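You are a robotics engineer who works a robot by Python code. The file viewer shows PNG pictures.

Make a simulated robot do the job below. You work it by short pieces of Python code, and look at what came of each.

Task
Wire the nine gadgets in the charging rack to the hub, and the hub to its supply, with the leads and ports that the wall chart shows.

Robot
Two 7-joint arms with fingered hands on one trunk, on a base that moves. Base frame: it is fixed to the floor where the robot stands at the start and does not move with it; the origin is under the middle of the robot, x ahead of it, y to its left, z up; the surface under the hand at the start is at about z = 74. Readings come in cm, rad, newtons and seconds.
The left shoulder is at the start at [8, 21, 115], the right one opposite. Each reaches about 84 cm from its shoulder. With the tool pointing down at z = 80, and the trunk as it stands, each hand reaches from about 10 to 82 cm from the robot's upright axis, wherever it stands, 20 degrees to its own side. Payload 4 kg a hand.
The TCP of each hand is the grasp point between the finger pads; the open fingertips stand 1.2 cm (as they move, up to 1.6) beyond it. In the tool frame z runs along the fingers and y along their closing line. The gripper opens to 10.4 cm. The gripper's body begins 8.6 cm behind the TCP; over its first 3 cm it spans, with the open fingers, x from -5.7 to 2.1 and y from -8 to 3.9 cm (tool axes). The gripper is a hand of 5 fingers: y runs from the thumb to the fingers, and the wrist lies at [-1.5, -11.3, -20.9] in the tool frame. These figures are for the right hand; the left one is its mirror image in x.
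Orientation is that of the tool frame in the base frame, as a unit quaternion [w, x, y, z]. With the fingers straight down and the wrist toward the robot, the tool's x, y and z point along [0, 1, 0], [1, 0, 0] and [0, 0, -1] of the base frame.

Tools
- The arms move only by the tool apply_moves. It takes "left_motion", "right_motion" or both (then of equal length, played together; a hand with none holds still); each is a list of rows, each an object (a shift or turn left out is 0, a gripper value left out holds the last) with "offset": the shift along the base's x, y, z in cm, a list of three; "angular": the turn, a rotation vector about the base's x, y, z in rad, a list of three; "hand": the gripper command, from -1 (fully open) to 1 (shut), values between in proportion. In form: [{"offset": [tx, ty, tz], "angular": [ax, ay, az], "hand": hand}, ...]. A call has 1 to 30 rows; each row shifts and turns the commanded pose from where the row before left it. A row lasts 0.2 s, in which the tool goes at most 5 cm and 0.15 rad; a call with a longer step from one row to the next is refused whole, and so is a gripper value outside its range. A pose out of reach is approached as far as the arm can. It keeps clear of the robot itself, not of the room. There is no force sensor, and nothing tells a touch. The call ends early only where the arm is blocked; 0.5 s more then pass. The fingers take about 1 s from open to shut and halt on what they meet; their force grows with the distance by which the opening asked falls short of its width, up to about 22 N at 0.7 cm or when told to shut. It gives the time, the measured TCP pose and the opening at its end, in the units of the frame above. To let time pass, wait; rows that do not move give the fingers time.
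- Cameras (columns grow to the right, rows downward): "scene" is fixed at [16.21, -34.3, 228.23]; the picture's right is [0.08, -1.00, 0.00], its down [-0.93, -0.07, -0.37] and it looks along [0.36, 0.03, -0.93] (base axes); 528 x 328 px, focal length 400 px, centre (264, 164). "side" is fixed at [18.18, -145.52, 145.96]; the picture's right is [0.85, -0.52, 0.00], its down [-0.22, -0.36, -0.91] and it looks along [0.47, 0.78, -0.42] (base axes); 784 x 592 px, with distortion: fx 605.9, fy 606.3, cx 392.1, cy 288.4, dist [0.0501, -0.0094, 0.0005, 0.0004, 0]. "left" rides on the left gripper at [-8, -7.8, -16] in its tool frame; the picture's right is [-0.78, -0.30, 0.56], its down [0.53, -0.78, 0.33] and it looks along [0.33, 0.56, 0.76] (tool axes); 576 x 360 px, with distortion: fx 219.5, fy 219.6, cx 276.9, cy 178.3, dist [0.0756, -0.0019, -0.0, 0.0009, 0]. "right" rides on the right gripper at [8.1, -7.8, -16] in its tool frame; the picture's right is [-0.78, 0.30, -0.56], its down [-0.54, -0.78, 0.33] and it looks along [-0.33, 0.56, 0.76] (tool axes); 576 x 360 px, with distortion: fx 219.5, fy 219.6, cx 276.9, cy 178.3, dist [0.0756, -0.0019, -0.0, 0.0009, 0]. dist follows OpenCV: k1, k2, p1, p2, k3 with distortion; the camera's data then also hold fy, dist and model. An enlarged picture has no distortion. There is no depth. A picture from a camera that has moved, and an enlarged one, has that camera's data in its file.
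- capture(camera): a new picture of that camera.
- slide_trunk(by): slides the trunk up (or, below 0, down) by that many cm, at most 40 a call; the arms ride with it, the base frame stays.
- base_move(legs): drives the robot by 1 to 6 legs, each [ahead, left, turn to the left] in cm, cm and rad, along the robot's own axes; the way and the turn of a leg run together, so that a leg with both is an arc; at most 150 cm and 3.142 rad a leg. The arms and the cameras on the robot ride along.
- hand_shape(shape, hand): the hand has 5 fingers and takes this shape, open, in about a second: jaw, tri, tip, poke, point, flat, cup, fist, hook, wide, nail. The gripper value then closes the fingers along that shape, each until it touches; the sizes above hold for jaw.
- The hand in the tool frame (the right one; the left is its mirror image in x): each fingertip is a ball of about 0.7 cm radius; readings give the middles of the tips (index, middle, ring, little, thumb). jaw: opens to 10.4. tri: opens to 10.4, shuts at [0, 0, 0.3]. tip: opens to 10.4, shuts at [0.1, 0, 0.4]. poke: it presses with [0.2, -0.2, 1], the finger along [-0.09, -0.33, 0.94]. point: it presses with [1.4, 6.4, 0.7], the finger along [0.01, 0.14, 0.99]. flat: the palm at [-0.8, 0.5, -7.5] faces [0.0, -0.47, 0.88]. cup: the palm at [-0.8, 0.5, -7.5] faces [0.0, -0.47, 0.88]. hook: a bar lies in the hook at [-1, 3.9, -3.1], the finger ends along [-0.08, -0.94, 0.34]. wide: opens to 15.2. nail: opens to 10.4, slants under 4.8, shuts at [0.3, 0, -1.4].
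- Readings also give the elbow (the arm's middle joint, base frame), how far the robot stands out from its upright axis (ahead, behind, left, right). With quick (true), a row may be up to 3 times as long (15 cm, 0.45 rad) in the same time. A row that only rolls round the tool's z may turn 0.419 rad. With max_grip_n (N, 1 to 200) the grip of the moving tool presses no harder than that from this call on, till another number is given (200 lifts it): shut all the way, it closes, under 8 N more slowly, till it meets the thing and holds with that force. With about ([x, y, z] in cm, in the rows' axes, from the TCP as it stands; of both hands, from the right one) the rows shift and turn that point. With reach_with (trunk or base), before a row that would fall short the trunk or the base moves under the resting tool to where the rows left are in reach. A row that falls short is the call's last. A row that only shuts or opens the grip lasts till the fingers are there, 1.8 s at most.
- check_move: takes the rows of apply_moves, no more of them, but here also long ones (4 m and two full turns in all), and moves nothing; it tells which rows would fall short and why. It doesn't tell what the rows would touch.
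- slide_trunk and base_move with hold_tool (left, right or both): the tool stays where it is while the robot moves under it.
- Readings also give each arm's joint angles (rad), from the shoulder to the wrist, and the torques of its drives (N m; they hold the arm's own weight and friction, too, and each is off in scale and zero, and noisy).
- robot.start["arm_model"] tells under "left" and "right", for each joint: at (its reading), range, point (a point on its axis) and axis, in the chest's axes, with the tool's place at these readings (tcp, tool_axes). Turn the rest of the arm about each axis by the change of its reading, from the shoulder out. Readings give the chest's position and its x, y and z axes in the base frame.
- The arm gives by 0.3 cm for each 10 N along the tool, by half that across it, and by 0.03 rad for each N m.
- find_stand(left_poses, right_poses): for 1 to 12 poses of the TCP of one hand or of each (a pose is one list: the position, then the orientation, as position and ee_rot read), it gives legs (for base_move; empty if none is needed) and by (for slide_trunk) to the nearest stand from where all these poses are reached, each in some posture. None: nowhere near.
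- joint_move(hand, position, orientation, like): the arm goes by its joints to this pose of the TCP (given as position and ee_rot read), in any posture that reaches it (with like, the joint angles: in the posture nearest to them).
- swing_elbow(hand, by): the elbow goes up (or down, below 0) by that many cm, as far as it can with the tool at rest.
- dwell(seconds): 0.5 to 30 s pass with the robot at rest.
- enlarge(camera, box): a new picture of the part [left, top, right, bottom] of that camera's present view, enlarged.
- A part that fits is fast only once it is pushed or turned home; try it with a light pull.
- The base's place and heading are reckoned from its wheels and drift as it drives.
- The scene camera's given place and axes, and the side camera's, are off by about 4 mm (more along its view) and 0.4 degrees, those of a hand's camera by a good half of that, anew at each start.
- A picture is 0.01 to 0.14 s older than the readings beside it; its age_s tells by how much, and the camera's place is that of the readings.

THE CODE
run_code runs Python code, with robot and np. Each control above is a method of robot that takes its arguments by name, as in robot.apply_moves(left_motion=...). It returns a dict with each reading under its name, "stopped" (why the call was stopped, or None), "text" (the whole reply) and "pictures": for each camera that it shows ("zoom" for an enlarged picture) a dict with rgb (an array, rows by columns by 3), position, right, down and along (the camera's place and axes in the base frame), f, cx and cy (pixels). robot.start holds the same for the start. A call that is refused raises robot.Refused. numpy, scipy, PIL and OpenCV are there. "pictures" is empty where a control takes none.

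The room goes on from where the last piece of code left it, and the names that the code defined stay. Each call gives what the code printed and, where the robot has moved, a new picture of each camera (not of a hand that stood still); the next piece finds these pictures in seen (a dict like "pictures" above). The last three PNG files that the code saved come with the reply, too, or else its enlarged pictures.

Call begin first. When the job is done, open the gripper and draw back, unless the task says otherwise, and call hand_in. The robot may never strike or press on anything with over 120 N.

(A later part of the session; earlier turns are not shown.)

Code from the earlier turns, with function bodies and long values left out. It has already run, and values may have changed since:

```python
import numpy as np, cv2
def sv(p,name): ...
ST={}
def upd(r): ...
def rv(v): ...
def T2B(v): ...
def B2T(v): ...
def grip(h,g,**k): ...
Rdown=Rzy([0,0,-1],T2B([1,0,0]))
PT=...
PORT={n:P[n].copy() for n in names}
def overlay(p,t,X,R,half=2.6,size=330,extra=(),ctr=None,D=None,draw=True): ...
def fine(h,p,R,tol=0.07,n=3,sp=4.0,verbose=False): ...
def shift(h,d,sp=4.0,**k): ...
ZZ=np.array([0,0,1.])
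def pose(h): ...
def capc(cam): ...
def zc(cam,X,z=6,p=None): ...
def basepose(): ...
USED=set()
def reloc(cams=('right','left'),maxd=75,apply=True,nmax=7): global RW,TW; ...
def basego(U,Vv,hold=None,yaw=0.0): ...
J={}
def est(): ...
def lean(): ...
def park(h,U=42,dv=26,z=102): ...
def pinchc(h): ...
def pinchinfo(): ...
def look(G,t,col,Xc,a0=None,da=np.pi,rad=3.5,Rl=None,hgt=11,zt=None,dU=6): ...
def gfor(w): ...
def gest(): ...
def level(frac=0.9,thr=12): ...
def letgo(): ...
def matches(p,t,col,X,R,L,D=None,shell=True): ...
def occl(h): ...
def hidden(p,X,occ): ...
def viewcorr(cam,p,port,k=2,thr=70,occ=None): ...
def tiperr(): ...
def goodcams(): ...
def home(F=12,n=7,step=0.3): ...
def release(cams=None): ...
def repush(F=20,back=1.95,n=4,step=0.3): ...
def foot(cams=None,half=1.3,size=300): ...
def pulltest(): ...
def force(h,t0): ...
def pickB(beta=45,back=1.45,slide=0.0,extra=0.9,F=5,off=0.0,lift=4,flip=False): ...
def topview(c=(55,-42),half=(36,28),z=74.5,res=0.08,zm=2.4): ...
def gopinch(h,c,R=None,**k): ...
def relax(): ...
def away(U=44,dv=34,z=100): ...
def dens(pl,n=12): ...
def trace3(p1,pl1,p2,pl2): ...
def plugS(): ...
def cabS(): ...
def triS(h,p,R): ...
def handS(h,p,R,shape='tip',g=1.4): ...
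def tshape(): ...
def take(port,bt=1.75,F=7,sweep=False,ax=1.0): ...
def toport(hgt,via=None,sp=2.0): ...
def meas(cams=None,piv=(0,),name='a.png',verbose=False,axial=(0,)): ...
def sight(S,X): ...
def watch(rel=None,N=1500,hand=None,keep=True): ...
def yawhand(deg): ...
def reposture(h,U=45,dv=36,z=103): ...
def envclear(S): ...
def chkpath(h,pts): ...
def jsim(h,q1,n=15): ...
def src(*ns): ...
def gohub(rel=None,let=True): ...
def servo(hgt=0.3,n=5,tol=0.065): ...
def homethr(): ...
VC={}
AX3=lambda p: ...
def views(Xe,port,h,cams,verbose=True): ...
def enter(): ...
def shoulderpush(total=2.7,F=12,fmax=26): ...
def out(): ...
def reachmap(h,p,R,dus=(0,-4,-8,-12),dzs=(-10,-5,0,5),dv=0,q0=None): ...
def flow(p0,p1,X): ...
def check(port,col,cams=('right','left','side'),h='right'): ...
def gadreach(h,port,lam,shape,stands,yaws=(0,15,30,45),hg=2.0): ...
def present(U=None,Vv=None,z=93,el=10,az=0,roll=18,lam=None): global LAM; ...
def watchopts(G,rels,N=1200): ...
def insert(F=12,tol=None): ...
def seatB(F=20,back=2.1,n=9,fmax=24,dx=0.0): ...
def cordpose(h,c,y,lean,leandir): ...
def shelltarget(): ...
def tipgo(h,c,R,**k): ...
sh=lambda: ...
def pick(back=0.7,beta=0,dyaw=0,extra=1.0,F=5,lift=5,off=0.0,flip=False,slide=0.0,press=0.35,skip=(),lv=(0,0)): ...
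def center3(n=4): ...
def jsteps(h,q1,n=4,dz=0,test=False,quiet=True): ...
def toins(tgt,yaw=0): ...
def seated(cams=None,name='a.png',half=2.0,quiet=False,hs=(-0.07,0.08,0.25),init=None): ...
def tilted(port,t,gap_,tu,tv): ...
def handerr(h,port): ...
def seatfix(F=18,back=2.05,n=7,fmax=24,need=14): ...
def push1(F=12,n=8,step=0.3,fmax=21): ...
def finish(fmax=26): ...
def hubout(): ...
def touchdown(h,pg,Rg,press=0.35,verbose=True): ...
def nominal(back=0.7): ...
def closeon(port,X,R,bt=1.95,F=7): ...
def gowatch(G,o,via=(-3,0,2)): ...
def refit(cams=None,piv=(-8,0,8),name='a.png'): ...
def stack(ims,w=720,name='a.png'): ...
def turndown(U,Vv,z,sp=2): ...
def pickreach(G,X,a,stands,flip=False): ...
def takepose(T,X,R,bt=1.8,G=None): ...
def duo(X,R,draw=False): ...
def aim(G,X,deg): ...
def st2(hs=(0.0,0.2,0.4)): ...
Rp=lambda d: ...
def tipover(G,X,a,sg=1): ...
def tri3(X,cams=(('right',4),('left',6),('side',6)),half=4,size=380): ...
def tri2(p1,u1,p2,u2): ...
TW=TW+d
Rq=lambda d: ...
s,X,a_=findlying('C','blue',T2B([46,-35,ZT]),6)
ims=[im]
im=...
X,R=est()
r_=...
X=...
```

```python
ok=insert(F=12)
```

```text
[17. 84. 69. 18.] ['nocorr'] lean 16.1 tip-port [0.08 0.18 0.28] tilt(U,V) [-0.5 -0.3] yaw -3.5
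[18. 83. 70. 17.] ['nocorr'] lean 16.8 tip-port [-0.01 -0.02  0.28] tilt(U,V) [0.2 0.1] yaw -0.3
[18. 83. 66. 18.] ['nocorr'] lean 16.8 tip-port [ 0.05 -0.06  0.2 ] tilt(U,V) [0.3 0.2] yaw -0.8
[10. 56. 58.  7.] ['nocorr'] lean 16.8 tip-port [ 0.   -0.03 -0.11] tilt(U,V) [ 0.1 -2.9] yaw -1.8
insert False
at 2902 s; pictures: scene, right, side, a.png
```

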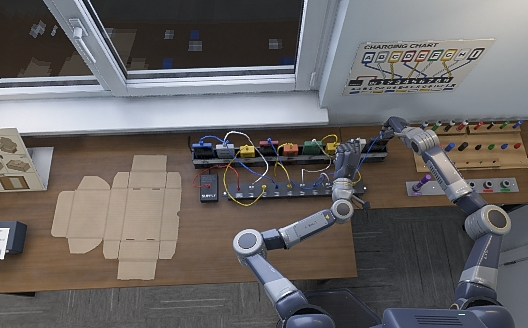

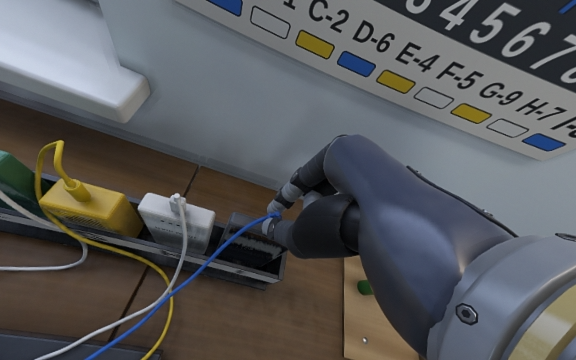

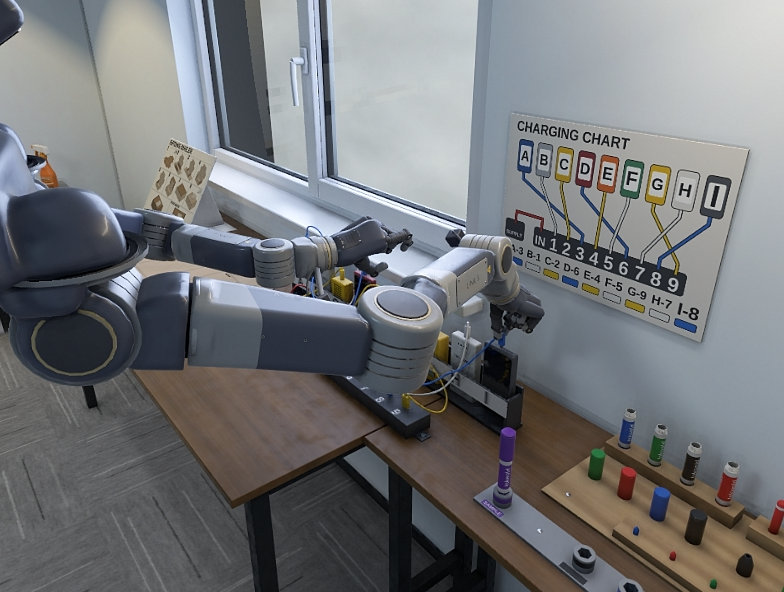

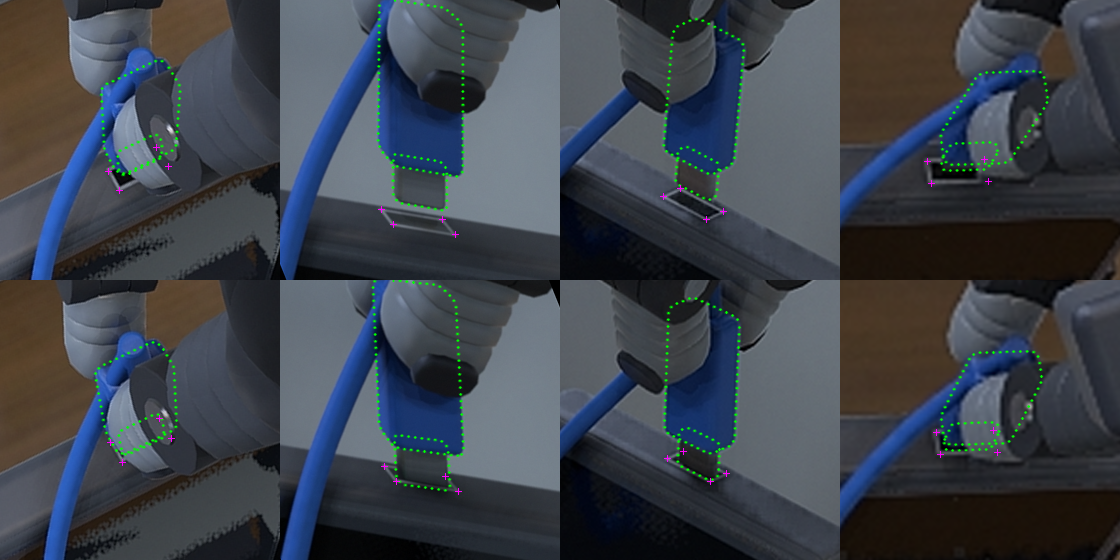

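```python
ok=push1(F=12); ims=[J['im']]
if ok: ims.append(finish())
print(ok); stack(ims,w=1120)
```

```text
[14. 54. 55.  8.] ['nocorr'] lean 16.8 tip-port [ 0.01 -0.03 -0.15] tilt(U,V) [ 0.7 -2.2] yaw -1.1
   gap 0.5 f [ 0.9 -0.8 -7.4] pinch [-0.02  0.13 -2.22]
[17. 49. 50. 11.] ['nocorr'] lean 16.9 tip-port [-0.   -0.01 -0.29] tilt(U,V) [ 0.1 -1.3] yaw -2.3
   gap 0.36 f [  0.8  -0.4 -10.6] pinch [ 0.06  0.17 -2.27]
[13. 43. 46. 10.] ['nocorr'] lean 17.1 tip-port [ 0.02 -0.01 -0.34] tilt(U,V) [ 0.2 -7. ] yaw 6.2
   gap 0.31 f [  1.8   0.2 -12.1] pinch [ 0.35  0.33 -1.95]
[13. 44. 47. 10.] ['nocorr'] lean 17.1 tip-port [ 0.01 -0.01 -0.35] tilt(U,V) [-0.9 -6.4] yaw 6.6
   gap 0.3 f [ -0.3  -1.4 -11.2] pinch [ 0.36  0.36 -1.93]
[16. 44. 45. 10.] ['nocorr'] lean 17.2 tip-port [ 0.01 -0.01 -0.36] tilt(U,V) [-0.2 -3.6] yaw 5.8
   gap 0.29 f [ -1.2  -1.6 -12.4] pinch [ 0.27  0.37 -1.97]
[23. 12.  6.  6.] ['nocorr'] lean 17.0 tip-port [-0.11  0.05 -1.34] tilt(U,V) [-2.8  2.9] yaw 5.3
   gap -0.69 f [-2.9 -1.3 -3.3] pinch [ 0.28  0.22 -2.01]
[14. 19.  4. 12.] ['nocorr'] lean 17.0 tip-port [-0.81  0.56 -1.94] tilt(U,V) [-20.7  10.5] yaw 45.3
   gap -1.29 f [-2.6  0.2 -4.3] pinch [-0.32  0.78 -2.58]
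False
at 2907 s; pictures: scene, right, side, a.png
```

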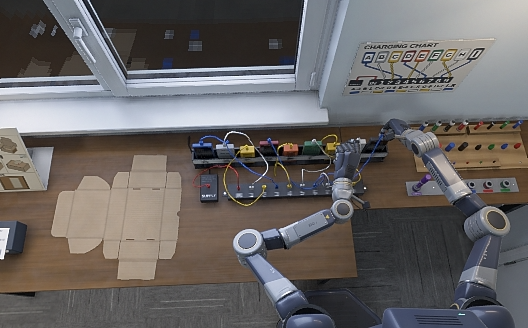

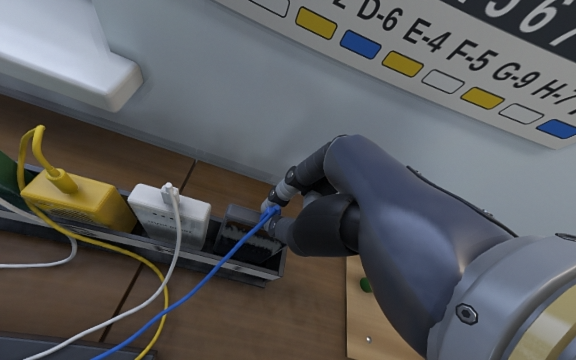

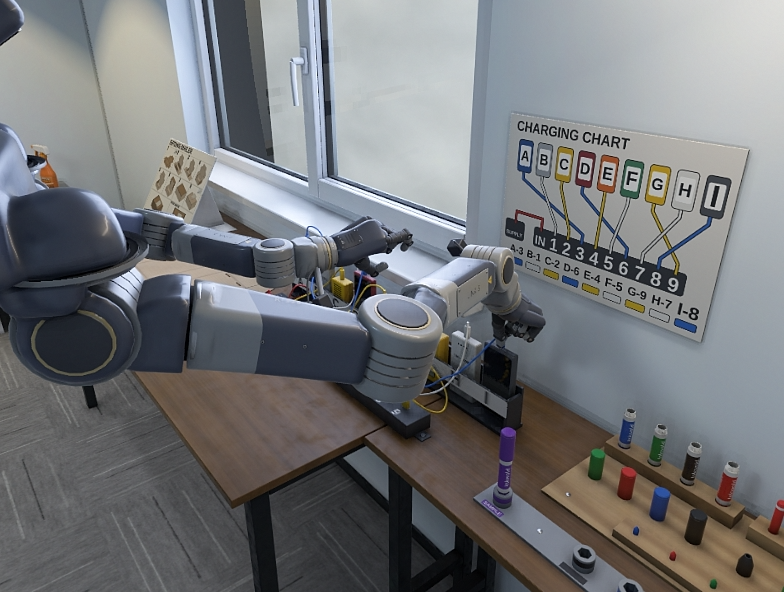

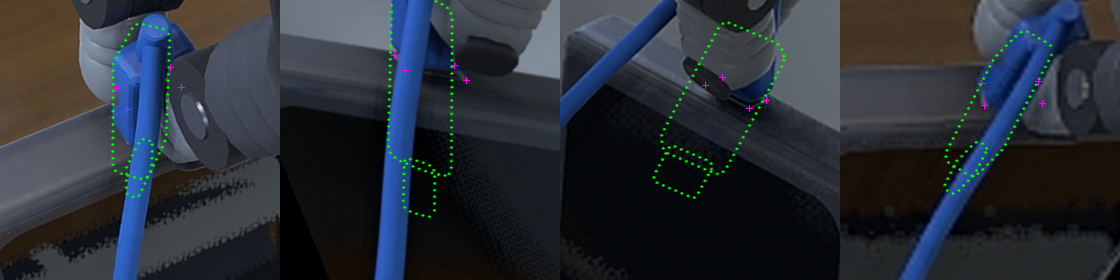

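```python
h='right'; print(ST['right_fingertips'][0],ST['right_fingertips'][4],B2T(pinchc(h)-PORT['I']))
grip(h,0.58); shift(h,[0,0,1.2],sp=0.5); J['X']=PORT['I']+[0,0,5]
im=seated(name='a.png',hs=(-0.03,0.15,0.3),half=2.2,init=[tilted('I','C',0.25,a,b) for a,b in((0,8),(0,-8))]); print(B2T(pinchc(h)-PORT['I']))
```

```text
[0.71, 0.76, 0.52] [-0.13, -0.34, 0.33] [-0.37 -0.4   1.22]
seated: gap 0.09 [41. 40. 46. 29.] tip-port [ 0.02  0.02 -0.56] tilt(U,V) [5.  3.4] yaw -2.4
[-0.32 -0.53  2.35]
at 2909 s; pictures: scene, right, side, a.png
```

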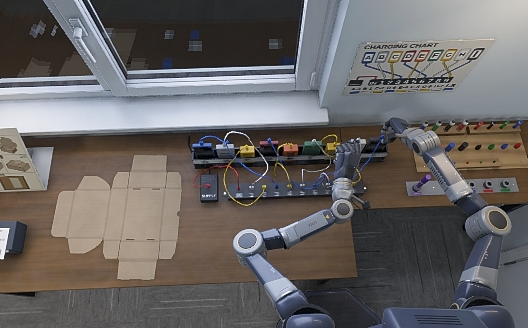

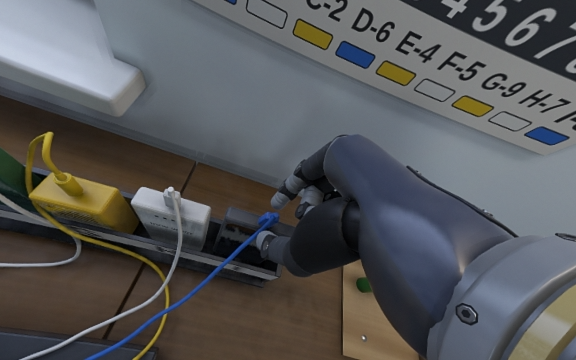

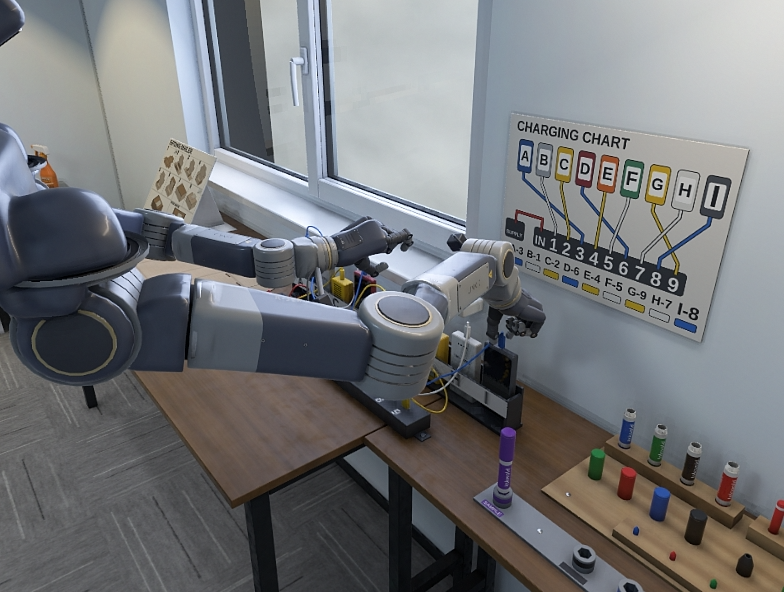

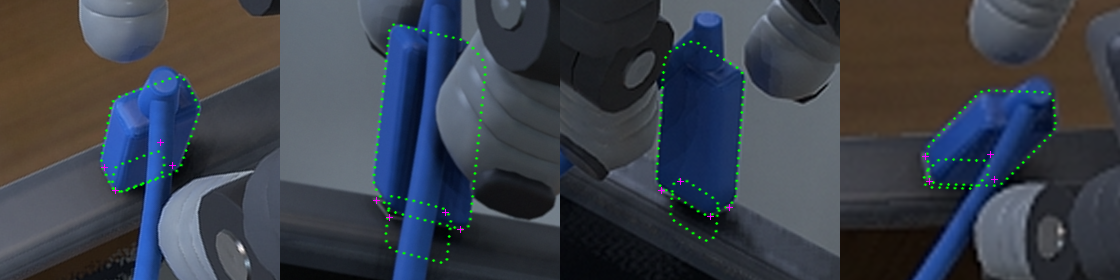

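```python
X=T2B([63,-68,83])
ims=[zc('right',X,2)['rgb'],zc('scene',X,4)['rgb'],zc('side',X,3.5)['rgb']]
try: ims.append(zc('left',X,1.6)['rgb'])
except Exception as e: print(e)
ims=[cv2.resize(i,(576,360)) for i in ims]+[np.zeros((360,576,3),np.uint8)]
sv(np.vstack([np.hstack(ims[:2]),np.hstack(ims[2:4])]),'a.png')
```

```text
at 2909 s; pictures: a.png
```

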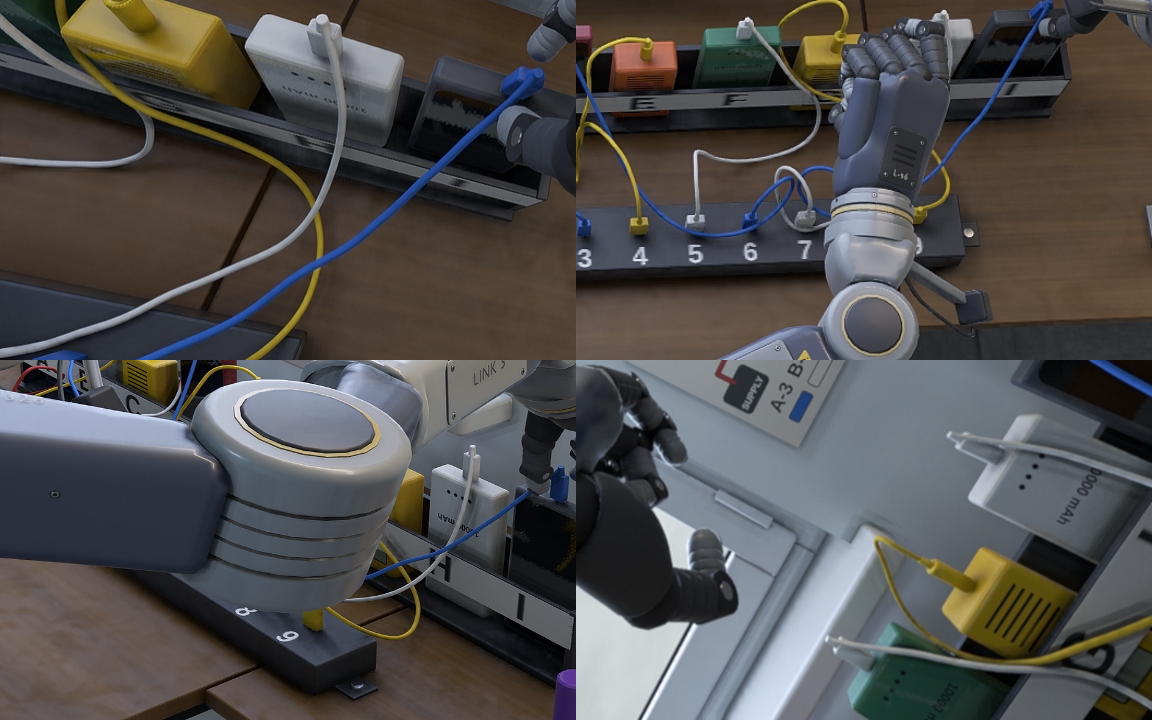

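```python
TW=TW+T2B([0.05,0.12,0]); upd(robot.dwell(seconds=0.5))
X,R=J['X'].copy(),J['R'].copy(); p1,R1=pose(h); tgt=p1+(X-1.95*R[:,2]-pinchc(h))-R1@[0.05,-0.05,0]
shift(h,T2B([0,-1.6,0]),sp=0.5); fine(h,tgt+T2B([0,-2.0,0]),R1,n=1,sp=0.5); grip(h,0.70); print(ST['right_fingertips'][0],ST['right_fingertips'][4])
fine(h,tgt,R1,n=2,sp=0.35); im=seated(name='a.png',hs=(0.1,),half=2.2); print(B2T(pinchc(h)-PORT['I']))
```

```text
[0.05, 1.45, 0.33] [0.0, -1.52, 0.29]
seated: gap 0.09 [38. 29. 38. 19.] tip-port [ 0.02  0.03 -0.55] tilt(U,V) [4.  3.6] yaw -1.1
[-0.17  0.    2.01]
at 2916 s; pictures: scene, right, side, a.png
```

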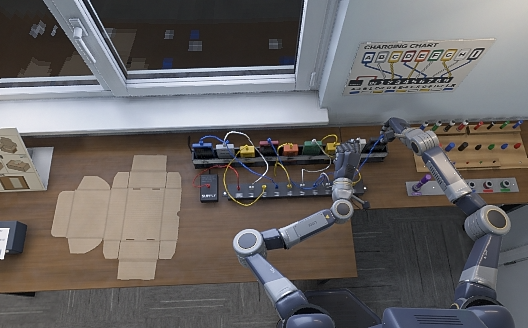

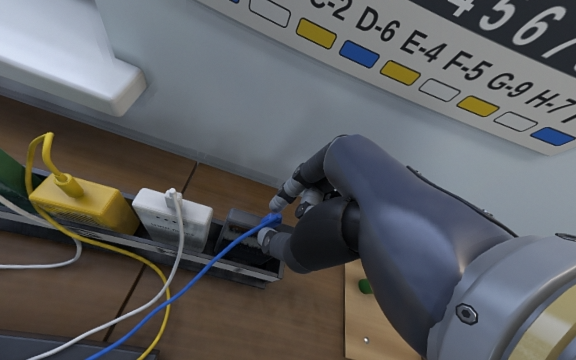

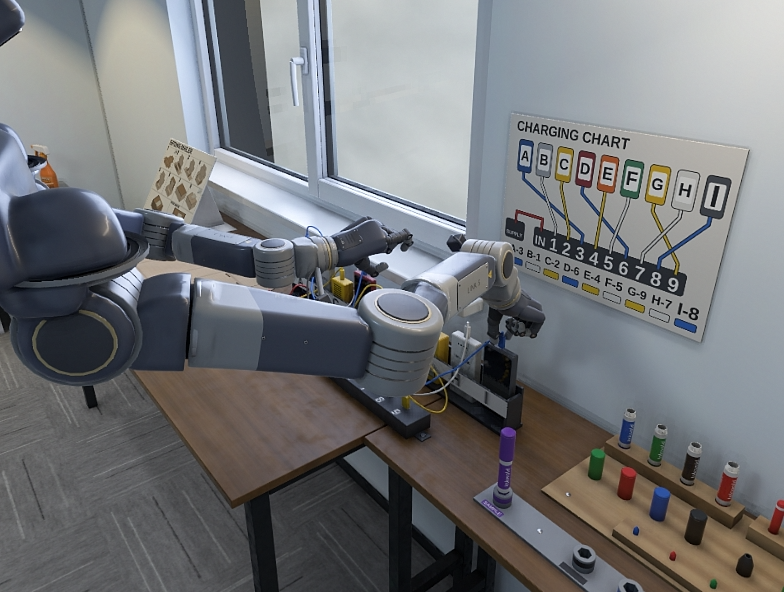

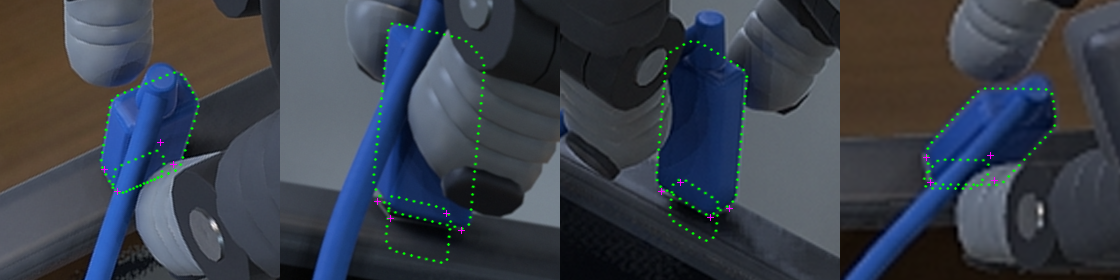

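```python
J['t0']=np.array(ST[h+'_joint torques']); grip(h,1.0,max_grip_n=7); upd(robot.dwell(seconds=0.5))
def st3(hs=(-0.03,0.12,0.28)):
    im=seated(('right','left','side'),name=None,half=2.2,hs=hs,quiet=True); g=J['X'][2]-PORT[J['port']][2]; tl=np.degrees(B2T(J['R'][:,2])[:2]); f=force(h,J['t0'])
    print(round(g,2),J['s'],tl.round(1),f,ST[h+'_fingertips'][0],ST[h+'_fingertips'][4],B2T(pinchc(h)-PORT[J['port']])); return im,g,tl,f
im,g,tl,f=st3(); stack([im],w=840)
```

```text
0.1 [19. 38. 38.] [4.9 3.4] [-0.6  0.2 -1.5] [0.11, 0.85, 0.45] [-0.03, -0.87, 0.4] [-0.14 -0.03  2.06]
at 2918 s; pictures: scene, right, side, a.png
```

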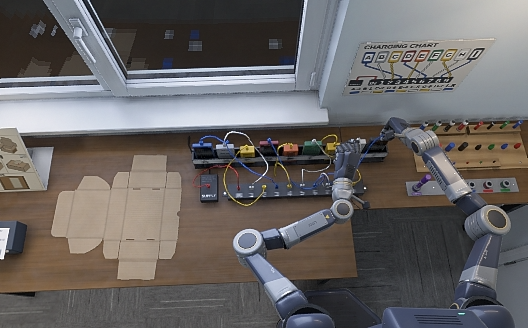

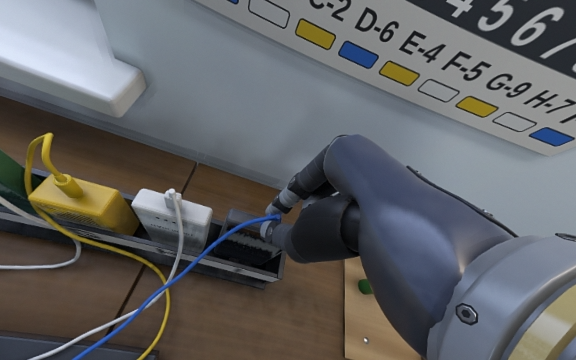

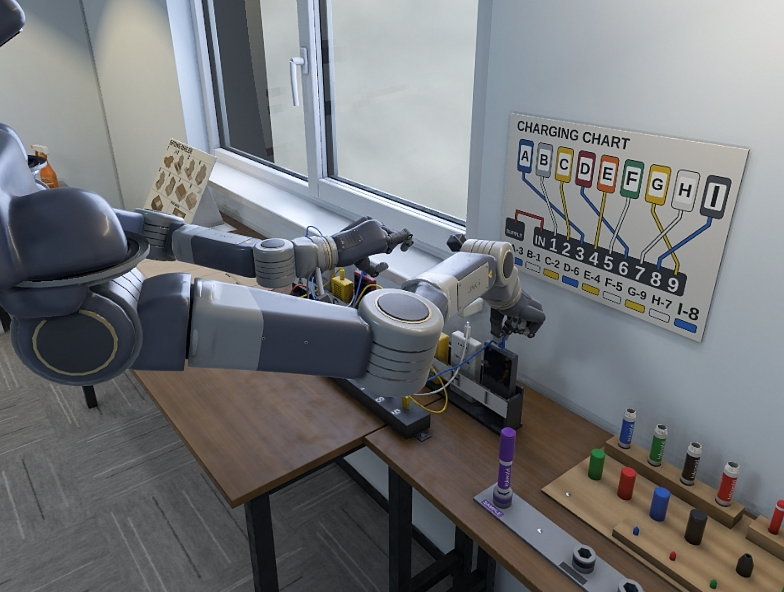

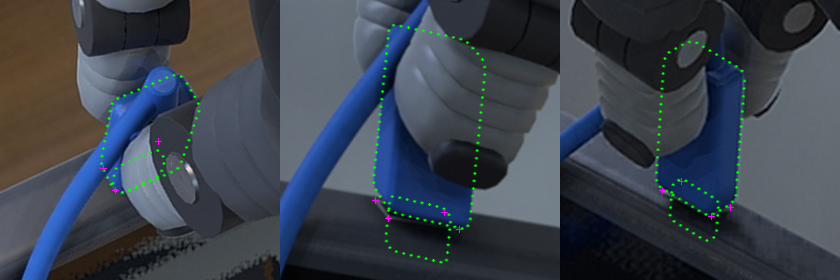

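```python
h='right'
im,g,tl,f=st3()
shift(h,T2B([0.15,0.1,-0.15]),sp=0.15); grip(h,1.0,max_grip_n=17)
im,g,tl,f=st3()
for i in range(5):
    cor=np.clip(np.radians(tl)*1.8,-0.15,0.15)*(np.abs(tl)>1.5)
    shift(h,T2B([cor[0],cor[1],-0.2]),sp=0.15); im,g,tl,f=st3()
    if (g<0.02 and np.abs(tl).max()<3 and -f[2]>12) or -f[2]>20 or pinchc(h)[2]-PORT['I'][2]<1.3 or np.abs(tl).max()>10: break
sv(im,'a.png')
```

```text
0.1 [20. 36. 38.] [4.9 3.4] [-0.6  0.2 -1.5] [0.11, 0.85, 0.45] [-0.03, -0.87, 0.4] [-0.14 -0.03  2.06]
0.1 [18. 38. 39.] [ 3.7 -0.1] [-0.   0.4 -2.9] [0.16, 0.72, 0.44] [-0.16, -0.89, 0.31] [-0.01  0.08  1.96]
0.1 [19. 40. 39.] [2.4 0.3] [ 1.3 -0.4 -6.5] [0.16, 0.72, 0.44] [-0.11, -0.96, 0.44] [ 0.07 -0.06  2.06]
0.07 [19. 38. 37.] [0.1 2. ] [ 2.   0.  -8.5] [0.16, 0.72, 0.44] [-0.11, -0.96, 0.44] [ 0.07 -0.03  1.93]
-0.03 [18. 30. 34.] [-0.6 -0.2] [  4.4   1.2 -10.8] [0.16, 0.72, 0.44] [-0.11, -0.96, 0.44] [0.17 0.07 1.87]
-0.04 [19. 30. 33.] [-0.3 -0.1] [  1.1   0.5 -11.7] [0.16, 0.72, 0.44] [-0.11, -0.96, 0.44] [0.14 0.07 1.85]
-0.03 [19. 29. 32.] [-0.3 -0.2] [  1.2   0.6 -13.6] [0.16, 0.72, 0.44] [-0.11, -0.96, 0.44] [0.15 0.07 1.83]
at 2923 s; pictures: scene, side, a.png
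```

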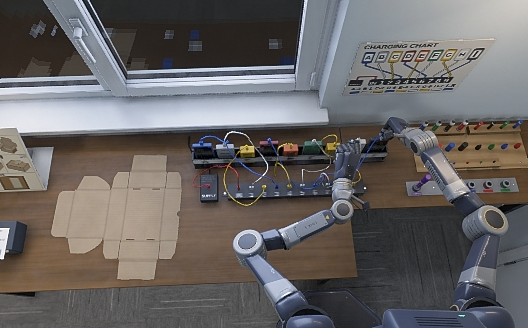

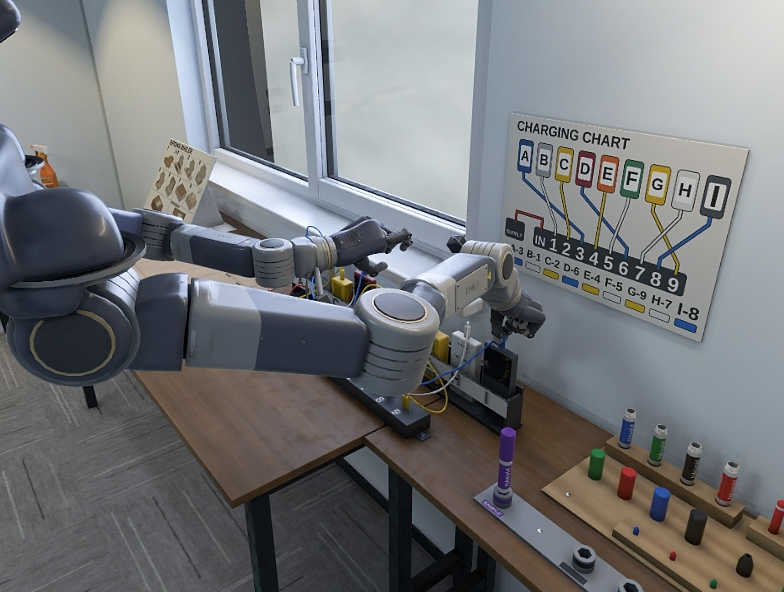

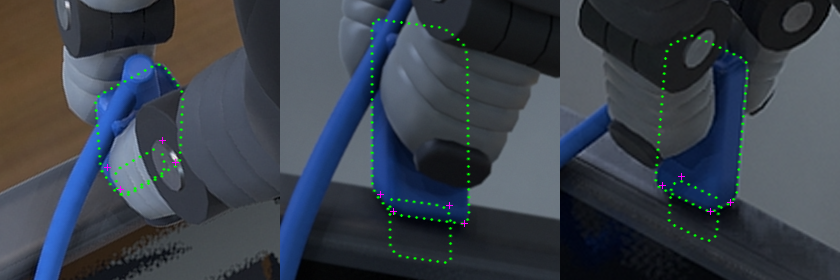

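```python
shift(h,T2B([-0.04,0,0.3]),sp=0.15); im,g,tl,f=st3()
grip(h,0.58)
shift(h,[0,0,2.5],sp=0.8)
im1=seated(('right','left','side'),name=None)
sv(im1,'a.png')
r=robot.capture(camera='right')
```

```text
-0.04 [17. 30. 34.] [-0.  -0.1] [ 1.7  0.8 -9.9] [0.16, 0.72, 0.44] [-0.11, -0.96, 0.44] [0.15 0.07 1.84]
seated: gap -0.04 [33. 64. 57.] tip-port [-0.    0.01 -0.69] tilt(U,V) [-0.1 -0. ] yaw 1.5
at 2926 s; pictures: scene, right, side, a.png
```

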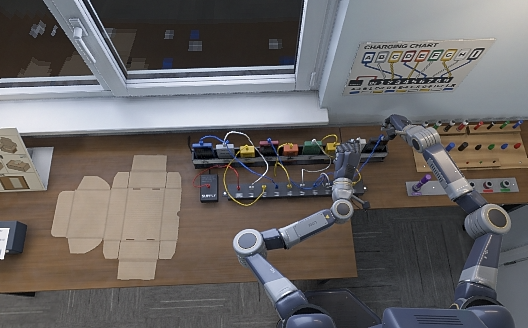

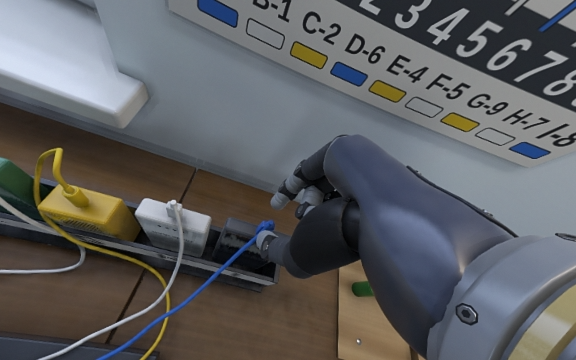

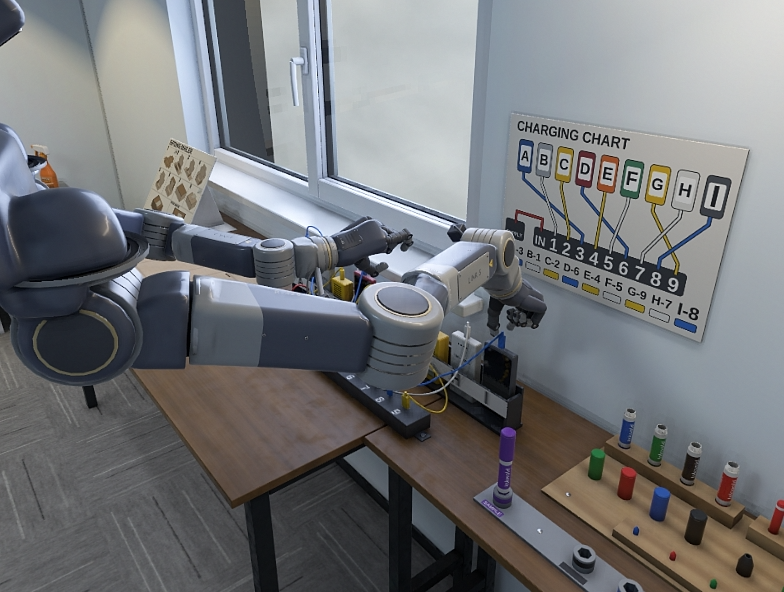

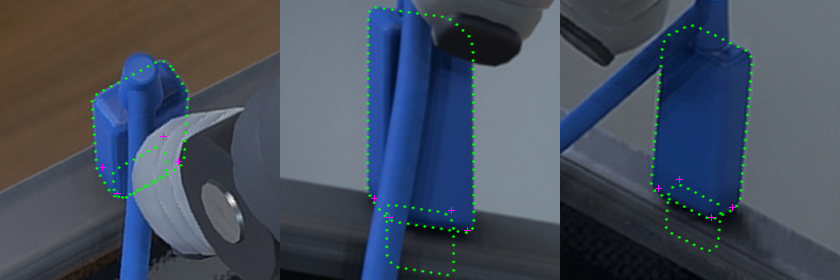

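```python
shift('right',[0,0,4],sp=1.5); USED.add('I')
print(B2T(pose('right')[0]),B2T(pose('left')[0]))
shift('right',T2B([-14,-3,5])); shift('left',T2B([-10,8,3]))
park('left',U=44,dv=26,z=103); park('right',U=44,dv=26)
print(B2T(pose('right')[0]),B2T(pose('left')[0]),basepose())
print(PT)
```

```text
[ 75.51 -83.51  97.78] [ 65.97 -65.03 103.87]
[ 44.13 -93.44 102.04] [ 44.37 -41.25 103.1 ] (np.float64(1.0973976397460756), np.float64(-67.4832153384281), np.float64(-0.0047526987695176715))
{'SUP': 'B', 'IN': 'B', '1': 'A', '2': 'A', '3': 'C', '4': 'A', '5': 'A', '6': 'C', '7': 'A', '8': 'C', '9': 'A', 'A': 'C', 'B': 'C', 'C': 'B', 'D': 'C', 'E': 'B', 'F': 'C', 'G': 'B', 'H': 'C', 'I': 'C'}
at 2933 s; pictures: scene, right, left, side
```

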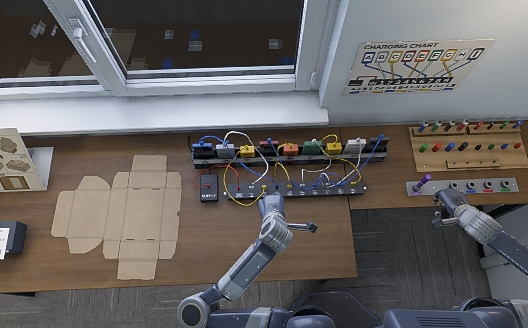

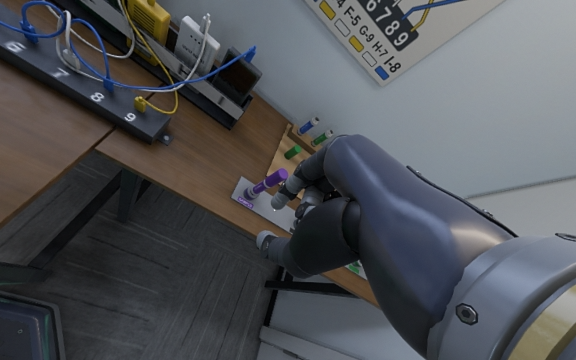

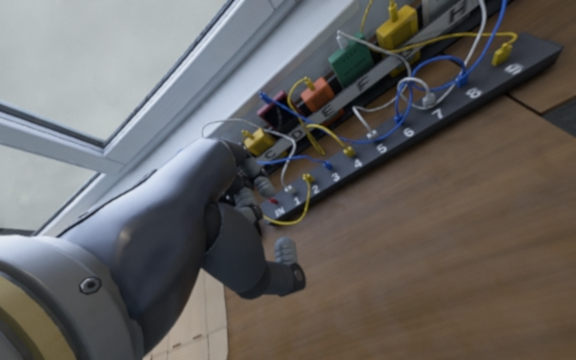

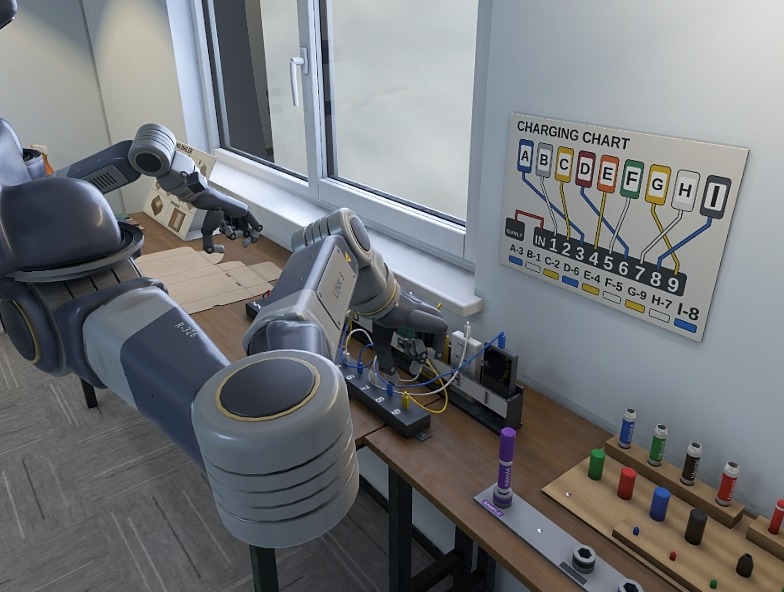

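```python
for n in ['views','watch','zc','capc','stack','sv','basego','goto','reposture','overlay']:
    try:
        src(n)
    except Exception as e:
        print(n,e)
print({k:B2T(v).round(1).tolist() for k,v in PORT.items()})
```

```text
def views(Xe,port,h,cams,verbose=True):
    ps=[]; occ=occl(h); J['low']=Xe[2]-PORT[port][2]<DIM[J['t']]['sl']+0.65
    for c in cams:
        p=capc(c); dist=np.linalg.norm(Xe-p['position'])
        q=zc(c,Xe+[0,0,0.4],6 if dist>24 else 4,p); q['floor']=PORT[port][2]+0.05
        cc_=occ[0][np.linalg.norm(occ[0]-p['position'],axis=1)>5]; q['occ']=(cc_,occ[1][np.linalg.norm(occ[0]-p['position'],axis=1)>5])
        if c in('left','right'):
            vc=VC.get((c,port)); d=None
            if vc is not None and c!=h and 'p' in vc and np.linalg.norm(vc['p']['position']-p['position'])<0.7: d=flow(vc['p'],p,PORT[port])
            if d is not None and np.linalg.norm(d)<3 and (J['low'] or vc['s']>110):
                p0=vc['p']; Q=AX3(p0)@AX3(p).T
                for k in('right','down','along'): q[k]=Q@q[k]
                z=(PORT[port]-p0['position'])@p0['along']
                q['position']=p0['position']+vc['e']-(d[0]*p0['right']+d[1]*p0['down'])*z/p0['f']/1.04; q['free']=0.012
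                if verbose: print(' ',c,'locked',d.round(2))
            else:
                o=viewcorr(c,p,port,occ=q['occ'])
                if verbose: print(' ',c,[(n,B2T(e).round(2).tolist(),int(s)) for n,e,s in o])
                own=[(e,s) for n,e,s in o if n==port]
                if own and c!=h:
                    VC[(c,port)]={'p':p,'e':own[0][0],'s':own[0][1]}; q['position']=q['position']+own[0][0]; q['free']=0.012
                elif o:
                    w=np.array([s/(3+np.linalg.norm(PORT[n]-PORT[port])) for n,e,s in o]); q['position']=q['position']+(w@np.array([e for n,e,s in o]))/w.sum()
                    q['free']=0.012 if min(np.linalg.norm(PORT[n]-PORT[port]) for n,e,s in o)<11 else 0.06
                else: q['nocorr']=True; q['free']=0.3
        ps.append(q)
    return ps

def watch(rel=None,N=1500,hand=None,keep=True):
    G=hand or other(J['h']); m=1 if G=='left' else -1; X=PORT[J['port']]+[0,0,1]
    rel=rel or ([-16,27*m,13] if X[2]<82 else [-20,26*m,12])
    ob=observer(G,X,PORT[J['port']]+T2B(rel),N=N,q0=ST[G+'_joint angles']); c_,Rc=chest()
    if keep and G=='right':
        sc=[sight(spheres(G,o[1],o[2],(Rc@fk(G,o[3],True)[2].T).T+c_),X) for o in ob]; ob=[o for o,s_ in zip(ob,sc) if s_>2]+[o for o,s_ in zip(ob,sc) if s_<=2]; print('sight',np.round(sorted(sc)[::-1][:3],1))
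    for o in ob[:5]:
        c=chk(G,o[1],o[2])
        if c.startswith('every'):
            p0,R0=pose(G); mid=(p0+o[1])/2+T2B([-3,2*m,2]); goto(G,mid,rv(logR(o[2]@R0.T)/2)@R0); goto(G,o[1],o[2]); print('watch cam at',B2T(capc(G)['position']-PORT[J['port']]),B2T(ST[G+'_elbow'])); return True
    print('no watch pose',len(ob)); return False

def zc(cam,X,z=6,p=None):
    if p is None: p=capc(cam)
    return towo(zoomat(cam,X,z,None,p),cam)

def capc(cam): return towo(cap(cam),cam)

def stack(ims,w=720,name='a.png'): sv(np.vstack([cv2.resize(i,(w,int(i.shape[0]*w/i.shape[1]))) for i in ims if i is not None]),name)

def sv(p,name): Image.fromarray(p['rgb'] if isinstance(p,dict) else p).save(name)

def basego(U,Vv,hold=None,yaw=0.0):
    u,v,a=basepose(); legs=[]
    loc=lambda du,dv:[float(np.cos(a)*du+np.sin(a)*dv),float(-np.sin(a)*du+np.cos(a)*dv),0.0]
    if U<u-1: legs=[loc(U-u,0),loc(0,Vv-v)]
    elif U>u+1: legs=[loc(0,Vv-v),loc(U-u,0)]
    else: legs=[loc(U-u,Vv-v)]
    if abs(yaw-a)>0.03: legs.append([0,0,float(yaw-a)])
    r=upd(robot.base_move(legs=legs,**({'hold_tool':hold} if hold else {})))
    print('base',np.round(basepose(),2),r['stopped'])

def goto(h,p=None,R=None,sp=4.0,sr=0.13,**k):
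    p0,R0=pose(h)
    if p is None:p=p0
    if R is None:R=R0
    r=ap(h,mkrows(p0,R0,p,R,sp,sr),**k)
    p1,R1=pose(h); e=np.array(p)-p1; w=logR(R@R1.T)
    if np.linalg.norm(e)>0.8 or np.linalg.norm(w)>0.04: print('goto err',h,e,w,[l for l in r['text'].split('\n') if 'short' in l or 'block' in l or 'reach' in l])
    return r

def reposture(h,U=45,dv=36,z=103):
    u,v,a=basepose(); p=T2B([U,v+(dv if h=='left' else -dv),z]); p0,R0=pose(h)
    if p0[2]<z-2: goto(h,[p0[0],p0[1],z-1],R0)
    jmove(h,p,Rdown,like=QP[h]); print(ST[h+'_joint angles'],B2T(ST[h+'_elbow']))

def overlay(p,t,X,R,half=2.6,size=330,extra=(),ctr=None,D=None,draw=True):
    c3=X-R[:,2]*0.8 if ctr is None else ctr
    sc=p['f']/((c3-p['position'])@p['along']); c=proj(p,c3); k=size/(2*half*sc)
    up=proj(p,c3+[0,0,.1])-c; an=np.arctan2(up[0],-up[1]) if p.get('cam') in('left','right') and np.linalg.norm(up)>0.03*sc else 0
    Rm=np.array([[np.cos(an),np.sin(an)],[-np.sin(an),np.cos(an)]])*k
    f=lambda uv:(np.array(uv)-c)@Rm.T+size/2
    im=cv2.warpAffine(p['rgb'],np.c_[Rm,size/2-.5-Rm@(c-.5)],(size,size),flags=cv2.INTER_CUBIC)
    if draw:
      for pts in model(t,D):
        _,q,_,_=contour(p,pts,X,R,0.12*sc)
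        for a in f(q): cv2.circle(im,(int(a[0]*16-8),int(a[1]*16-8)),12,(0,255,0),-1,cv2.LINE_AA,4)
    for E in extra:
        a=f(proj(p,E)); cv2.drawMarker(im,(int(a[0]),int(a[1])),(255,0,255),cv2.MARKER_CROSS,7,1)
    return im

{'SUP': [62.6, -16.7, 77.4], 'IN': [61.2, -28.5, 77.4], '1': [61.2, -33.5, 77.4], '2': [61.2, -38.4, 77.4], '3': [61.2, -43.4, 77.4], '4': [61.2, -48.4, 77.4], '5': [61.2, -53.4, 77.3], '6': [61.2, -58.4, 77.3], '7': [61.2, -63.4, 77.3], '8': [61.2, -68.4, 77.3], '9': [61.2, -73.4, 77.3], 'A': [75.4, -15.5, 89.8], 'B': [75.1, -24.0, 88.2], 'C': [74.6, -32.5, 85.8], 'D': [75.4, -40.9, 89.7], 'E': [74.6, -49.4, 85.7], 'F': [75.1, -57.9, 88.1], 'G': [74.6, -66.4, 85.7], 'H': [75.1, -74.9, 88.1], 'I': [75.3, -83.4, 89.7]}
at 2933 s; pictures: none, as the robot has not moved
```

```python
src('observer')
basego(-22,-67.5)
for c in ['side']:
    p=capc(c)
ims=[zc('side',T2B([68,-70,84]),4)['rgb'],zc('side',T2B([68,-32,84]),4)['rgb']]
sv(ims[0],'a.png'); sv(ims[1],'b.png')
```

```text
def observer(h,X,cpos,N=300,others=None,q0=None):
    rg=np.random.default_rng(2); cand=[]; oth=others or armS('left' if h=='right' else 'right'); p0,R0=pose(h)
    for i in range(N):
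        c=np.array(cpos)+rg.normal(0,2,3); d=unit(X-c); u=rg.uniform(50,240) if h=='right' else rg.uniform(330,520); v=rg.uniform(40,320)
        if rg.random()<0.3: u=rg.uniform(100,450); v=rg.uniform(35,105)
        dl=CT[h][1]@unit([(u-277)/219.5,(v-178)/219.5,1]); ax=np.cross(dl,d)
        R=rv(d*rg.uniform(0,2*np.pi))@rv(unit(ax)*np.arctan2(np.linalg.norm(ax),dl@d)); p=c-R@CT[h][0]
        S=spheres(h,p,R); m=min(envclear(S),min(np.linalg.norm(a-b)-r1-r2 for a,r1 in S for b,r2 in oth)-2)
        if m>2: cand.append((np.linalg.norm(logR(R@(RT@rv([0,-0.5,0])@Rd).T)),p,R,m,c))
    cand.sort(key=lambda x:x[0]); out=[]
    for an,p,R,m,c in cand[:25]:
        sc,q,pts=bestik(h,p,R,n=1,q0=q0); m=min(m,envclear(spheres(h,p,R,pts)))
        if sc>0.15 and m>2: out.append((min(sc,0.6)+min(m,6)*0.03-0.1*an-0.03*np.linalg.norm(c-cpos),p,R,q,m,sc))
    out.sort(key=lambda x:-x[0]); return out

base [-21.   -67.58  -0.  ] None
at 2935 s; pictures: scene, right, left, side, a.png, b.png
```

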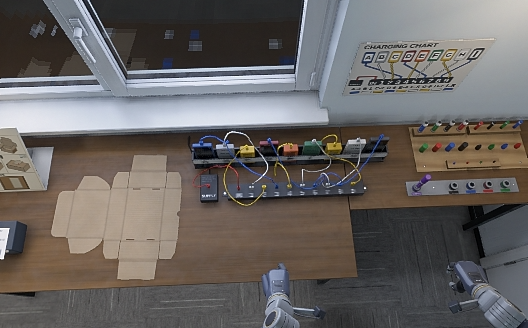

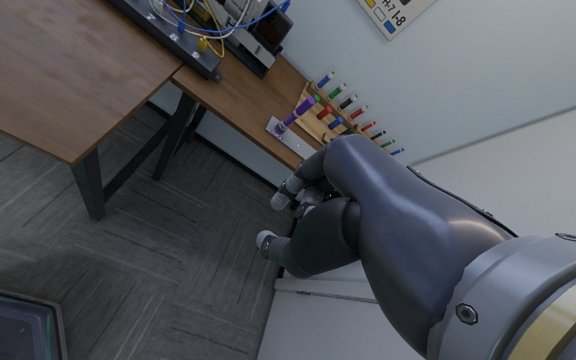

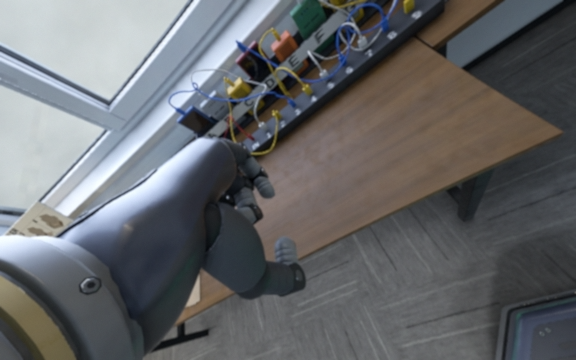

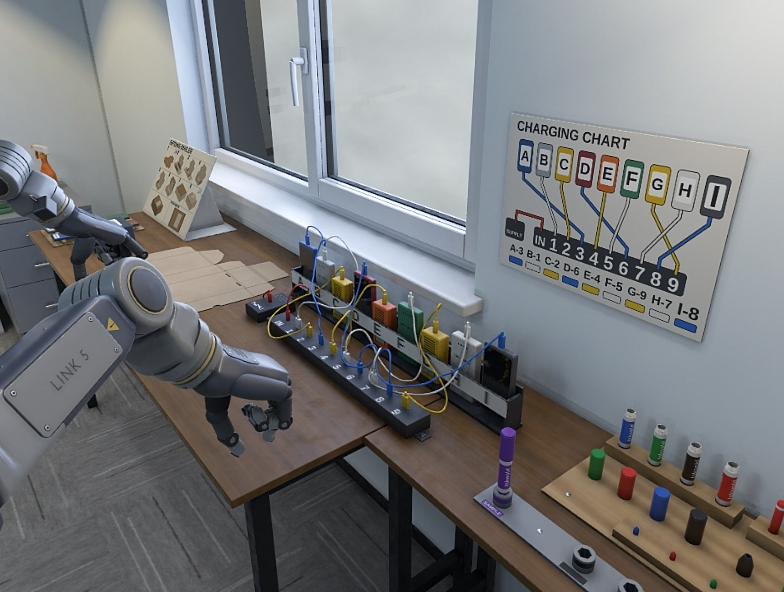

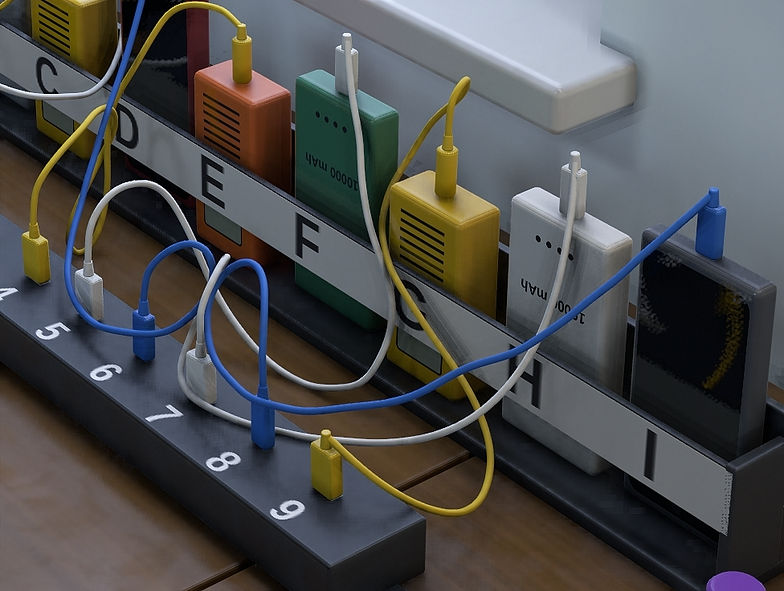

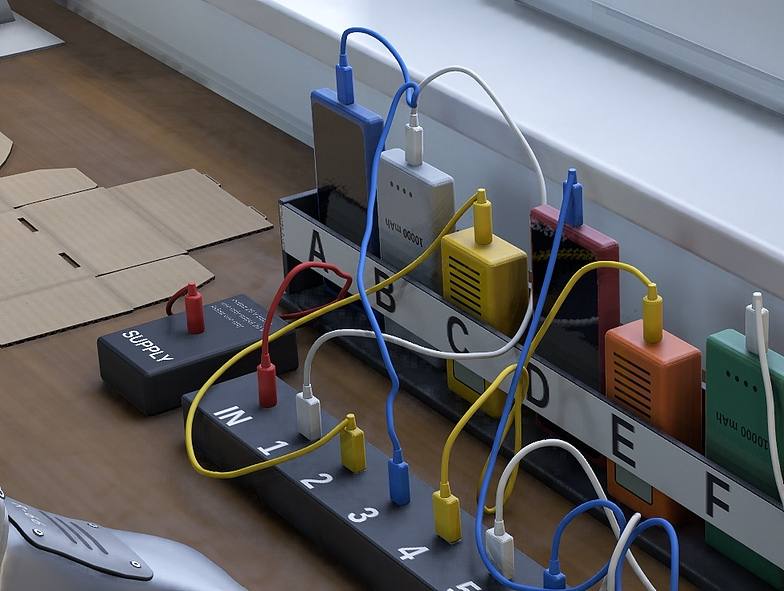

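```python
COLP={}
for c,l in {'blue':['3','A','6','D','8','I'],'white':['1','B','5','F','7','H'],'yellow':['2','C','4','E','9','G'],'red':['SUP','IN']}.items():
    for k in l: COLP[k]=c
print(J['col'])
ps0=capc('side')
rows=[]
order=['SUP','IN']+list('123456789')+list('ABCDEFGHI')
ims=[]
for k in order:
    q=zc('side',PORT[k]+[0,0,0.6],6,ps0)
    x=T2B([0,1,0]); Re=np.c_[x,np.cross(-ZZ,x),-ZZ]
    im=overlay(q,PT[k],PORT[k],Re,half=2.4,size=240,ctr=PORT[k]+[0,0,1.0],draw=False).copy()
    cv2.putText(im,k,(4,20),cv2.FONT_HERSHEY_SIMPLEX,0.7,(0,255,0),2); ims.append(im)
sv(np.vstack([np.hstack(ims[i*5:i*5+5]) for i in range(4)]),'a.png')
r=robot.enlarge(camera='side',box=[490,105,760,345]); sv(r['pictures']['zoom']['rgb'],'b.png')
```

```text
blue
at 2935 s; pictures: a.png, b.png
```

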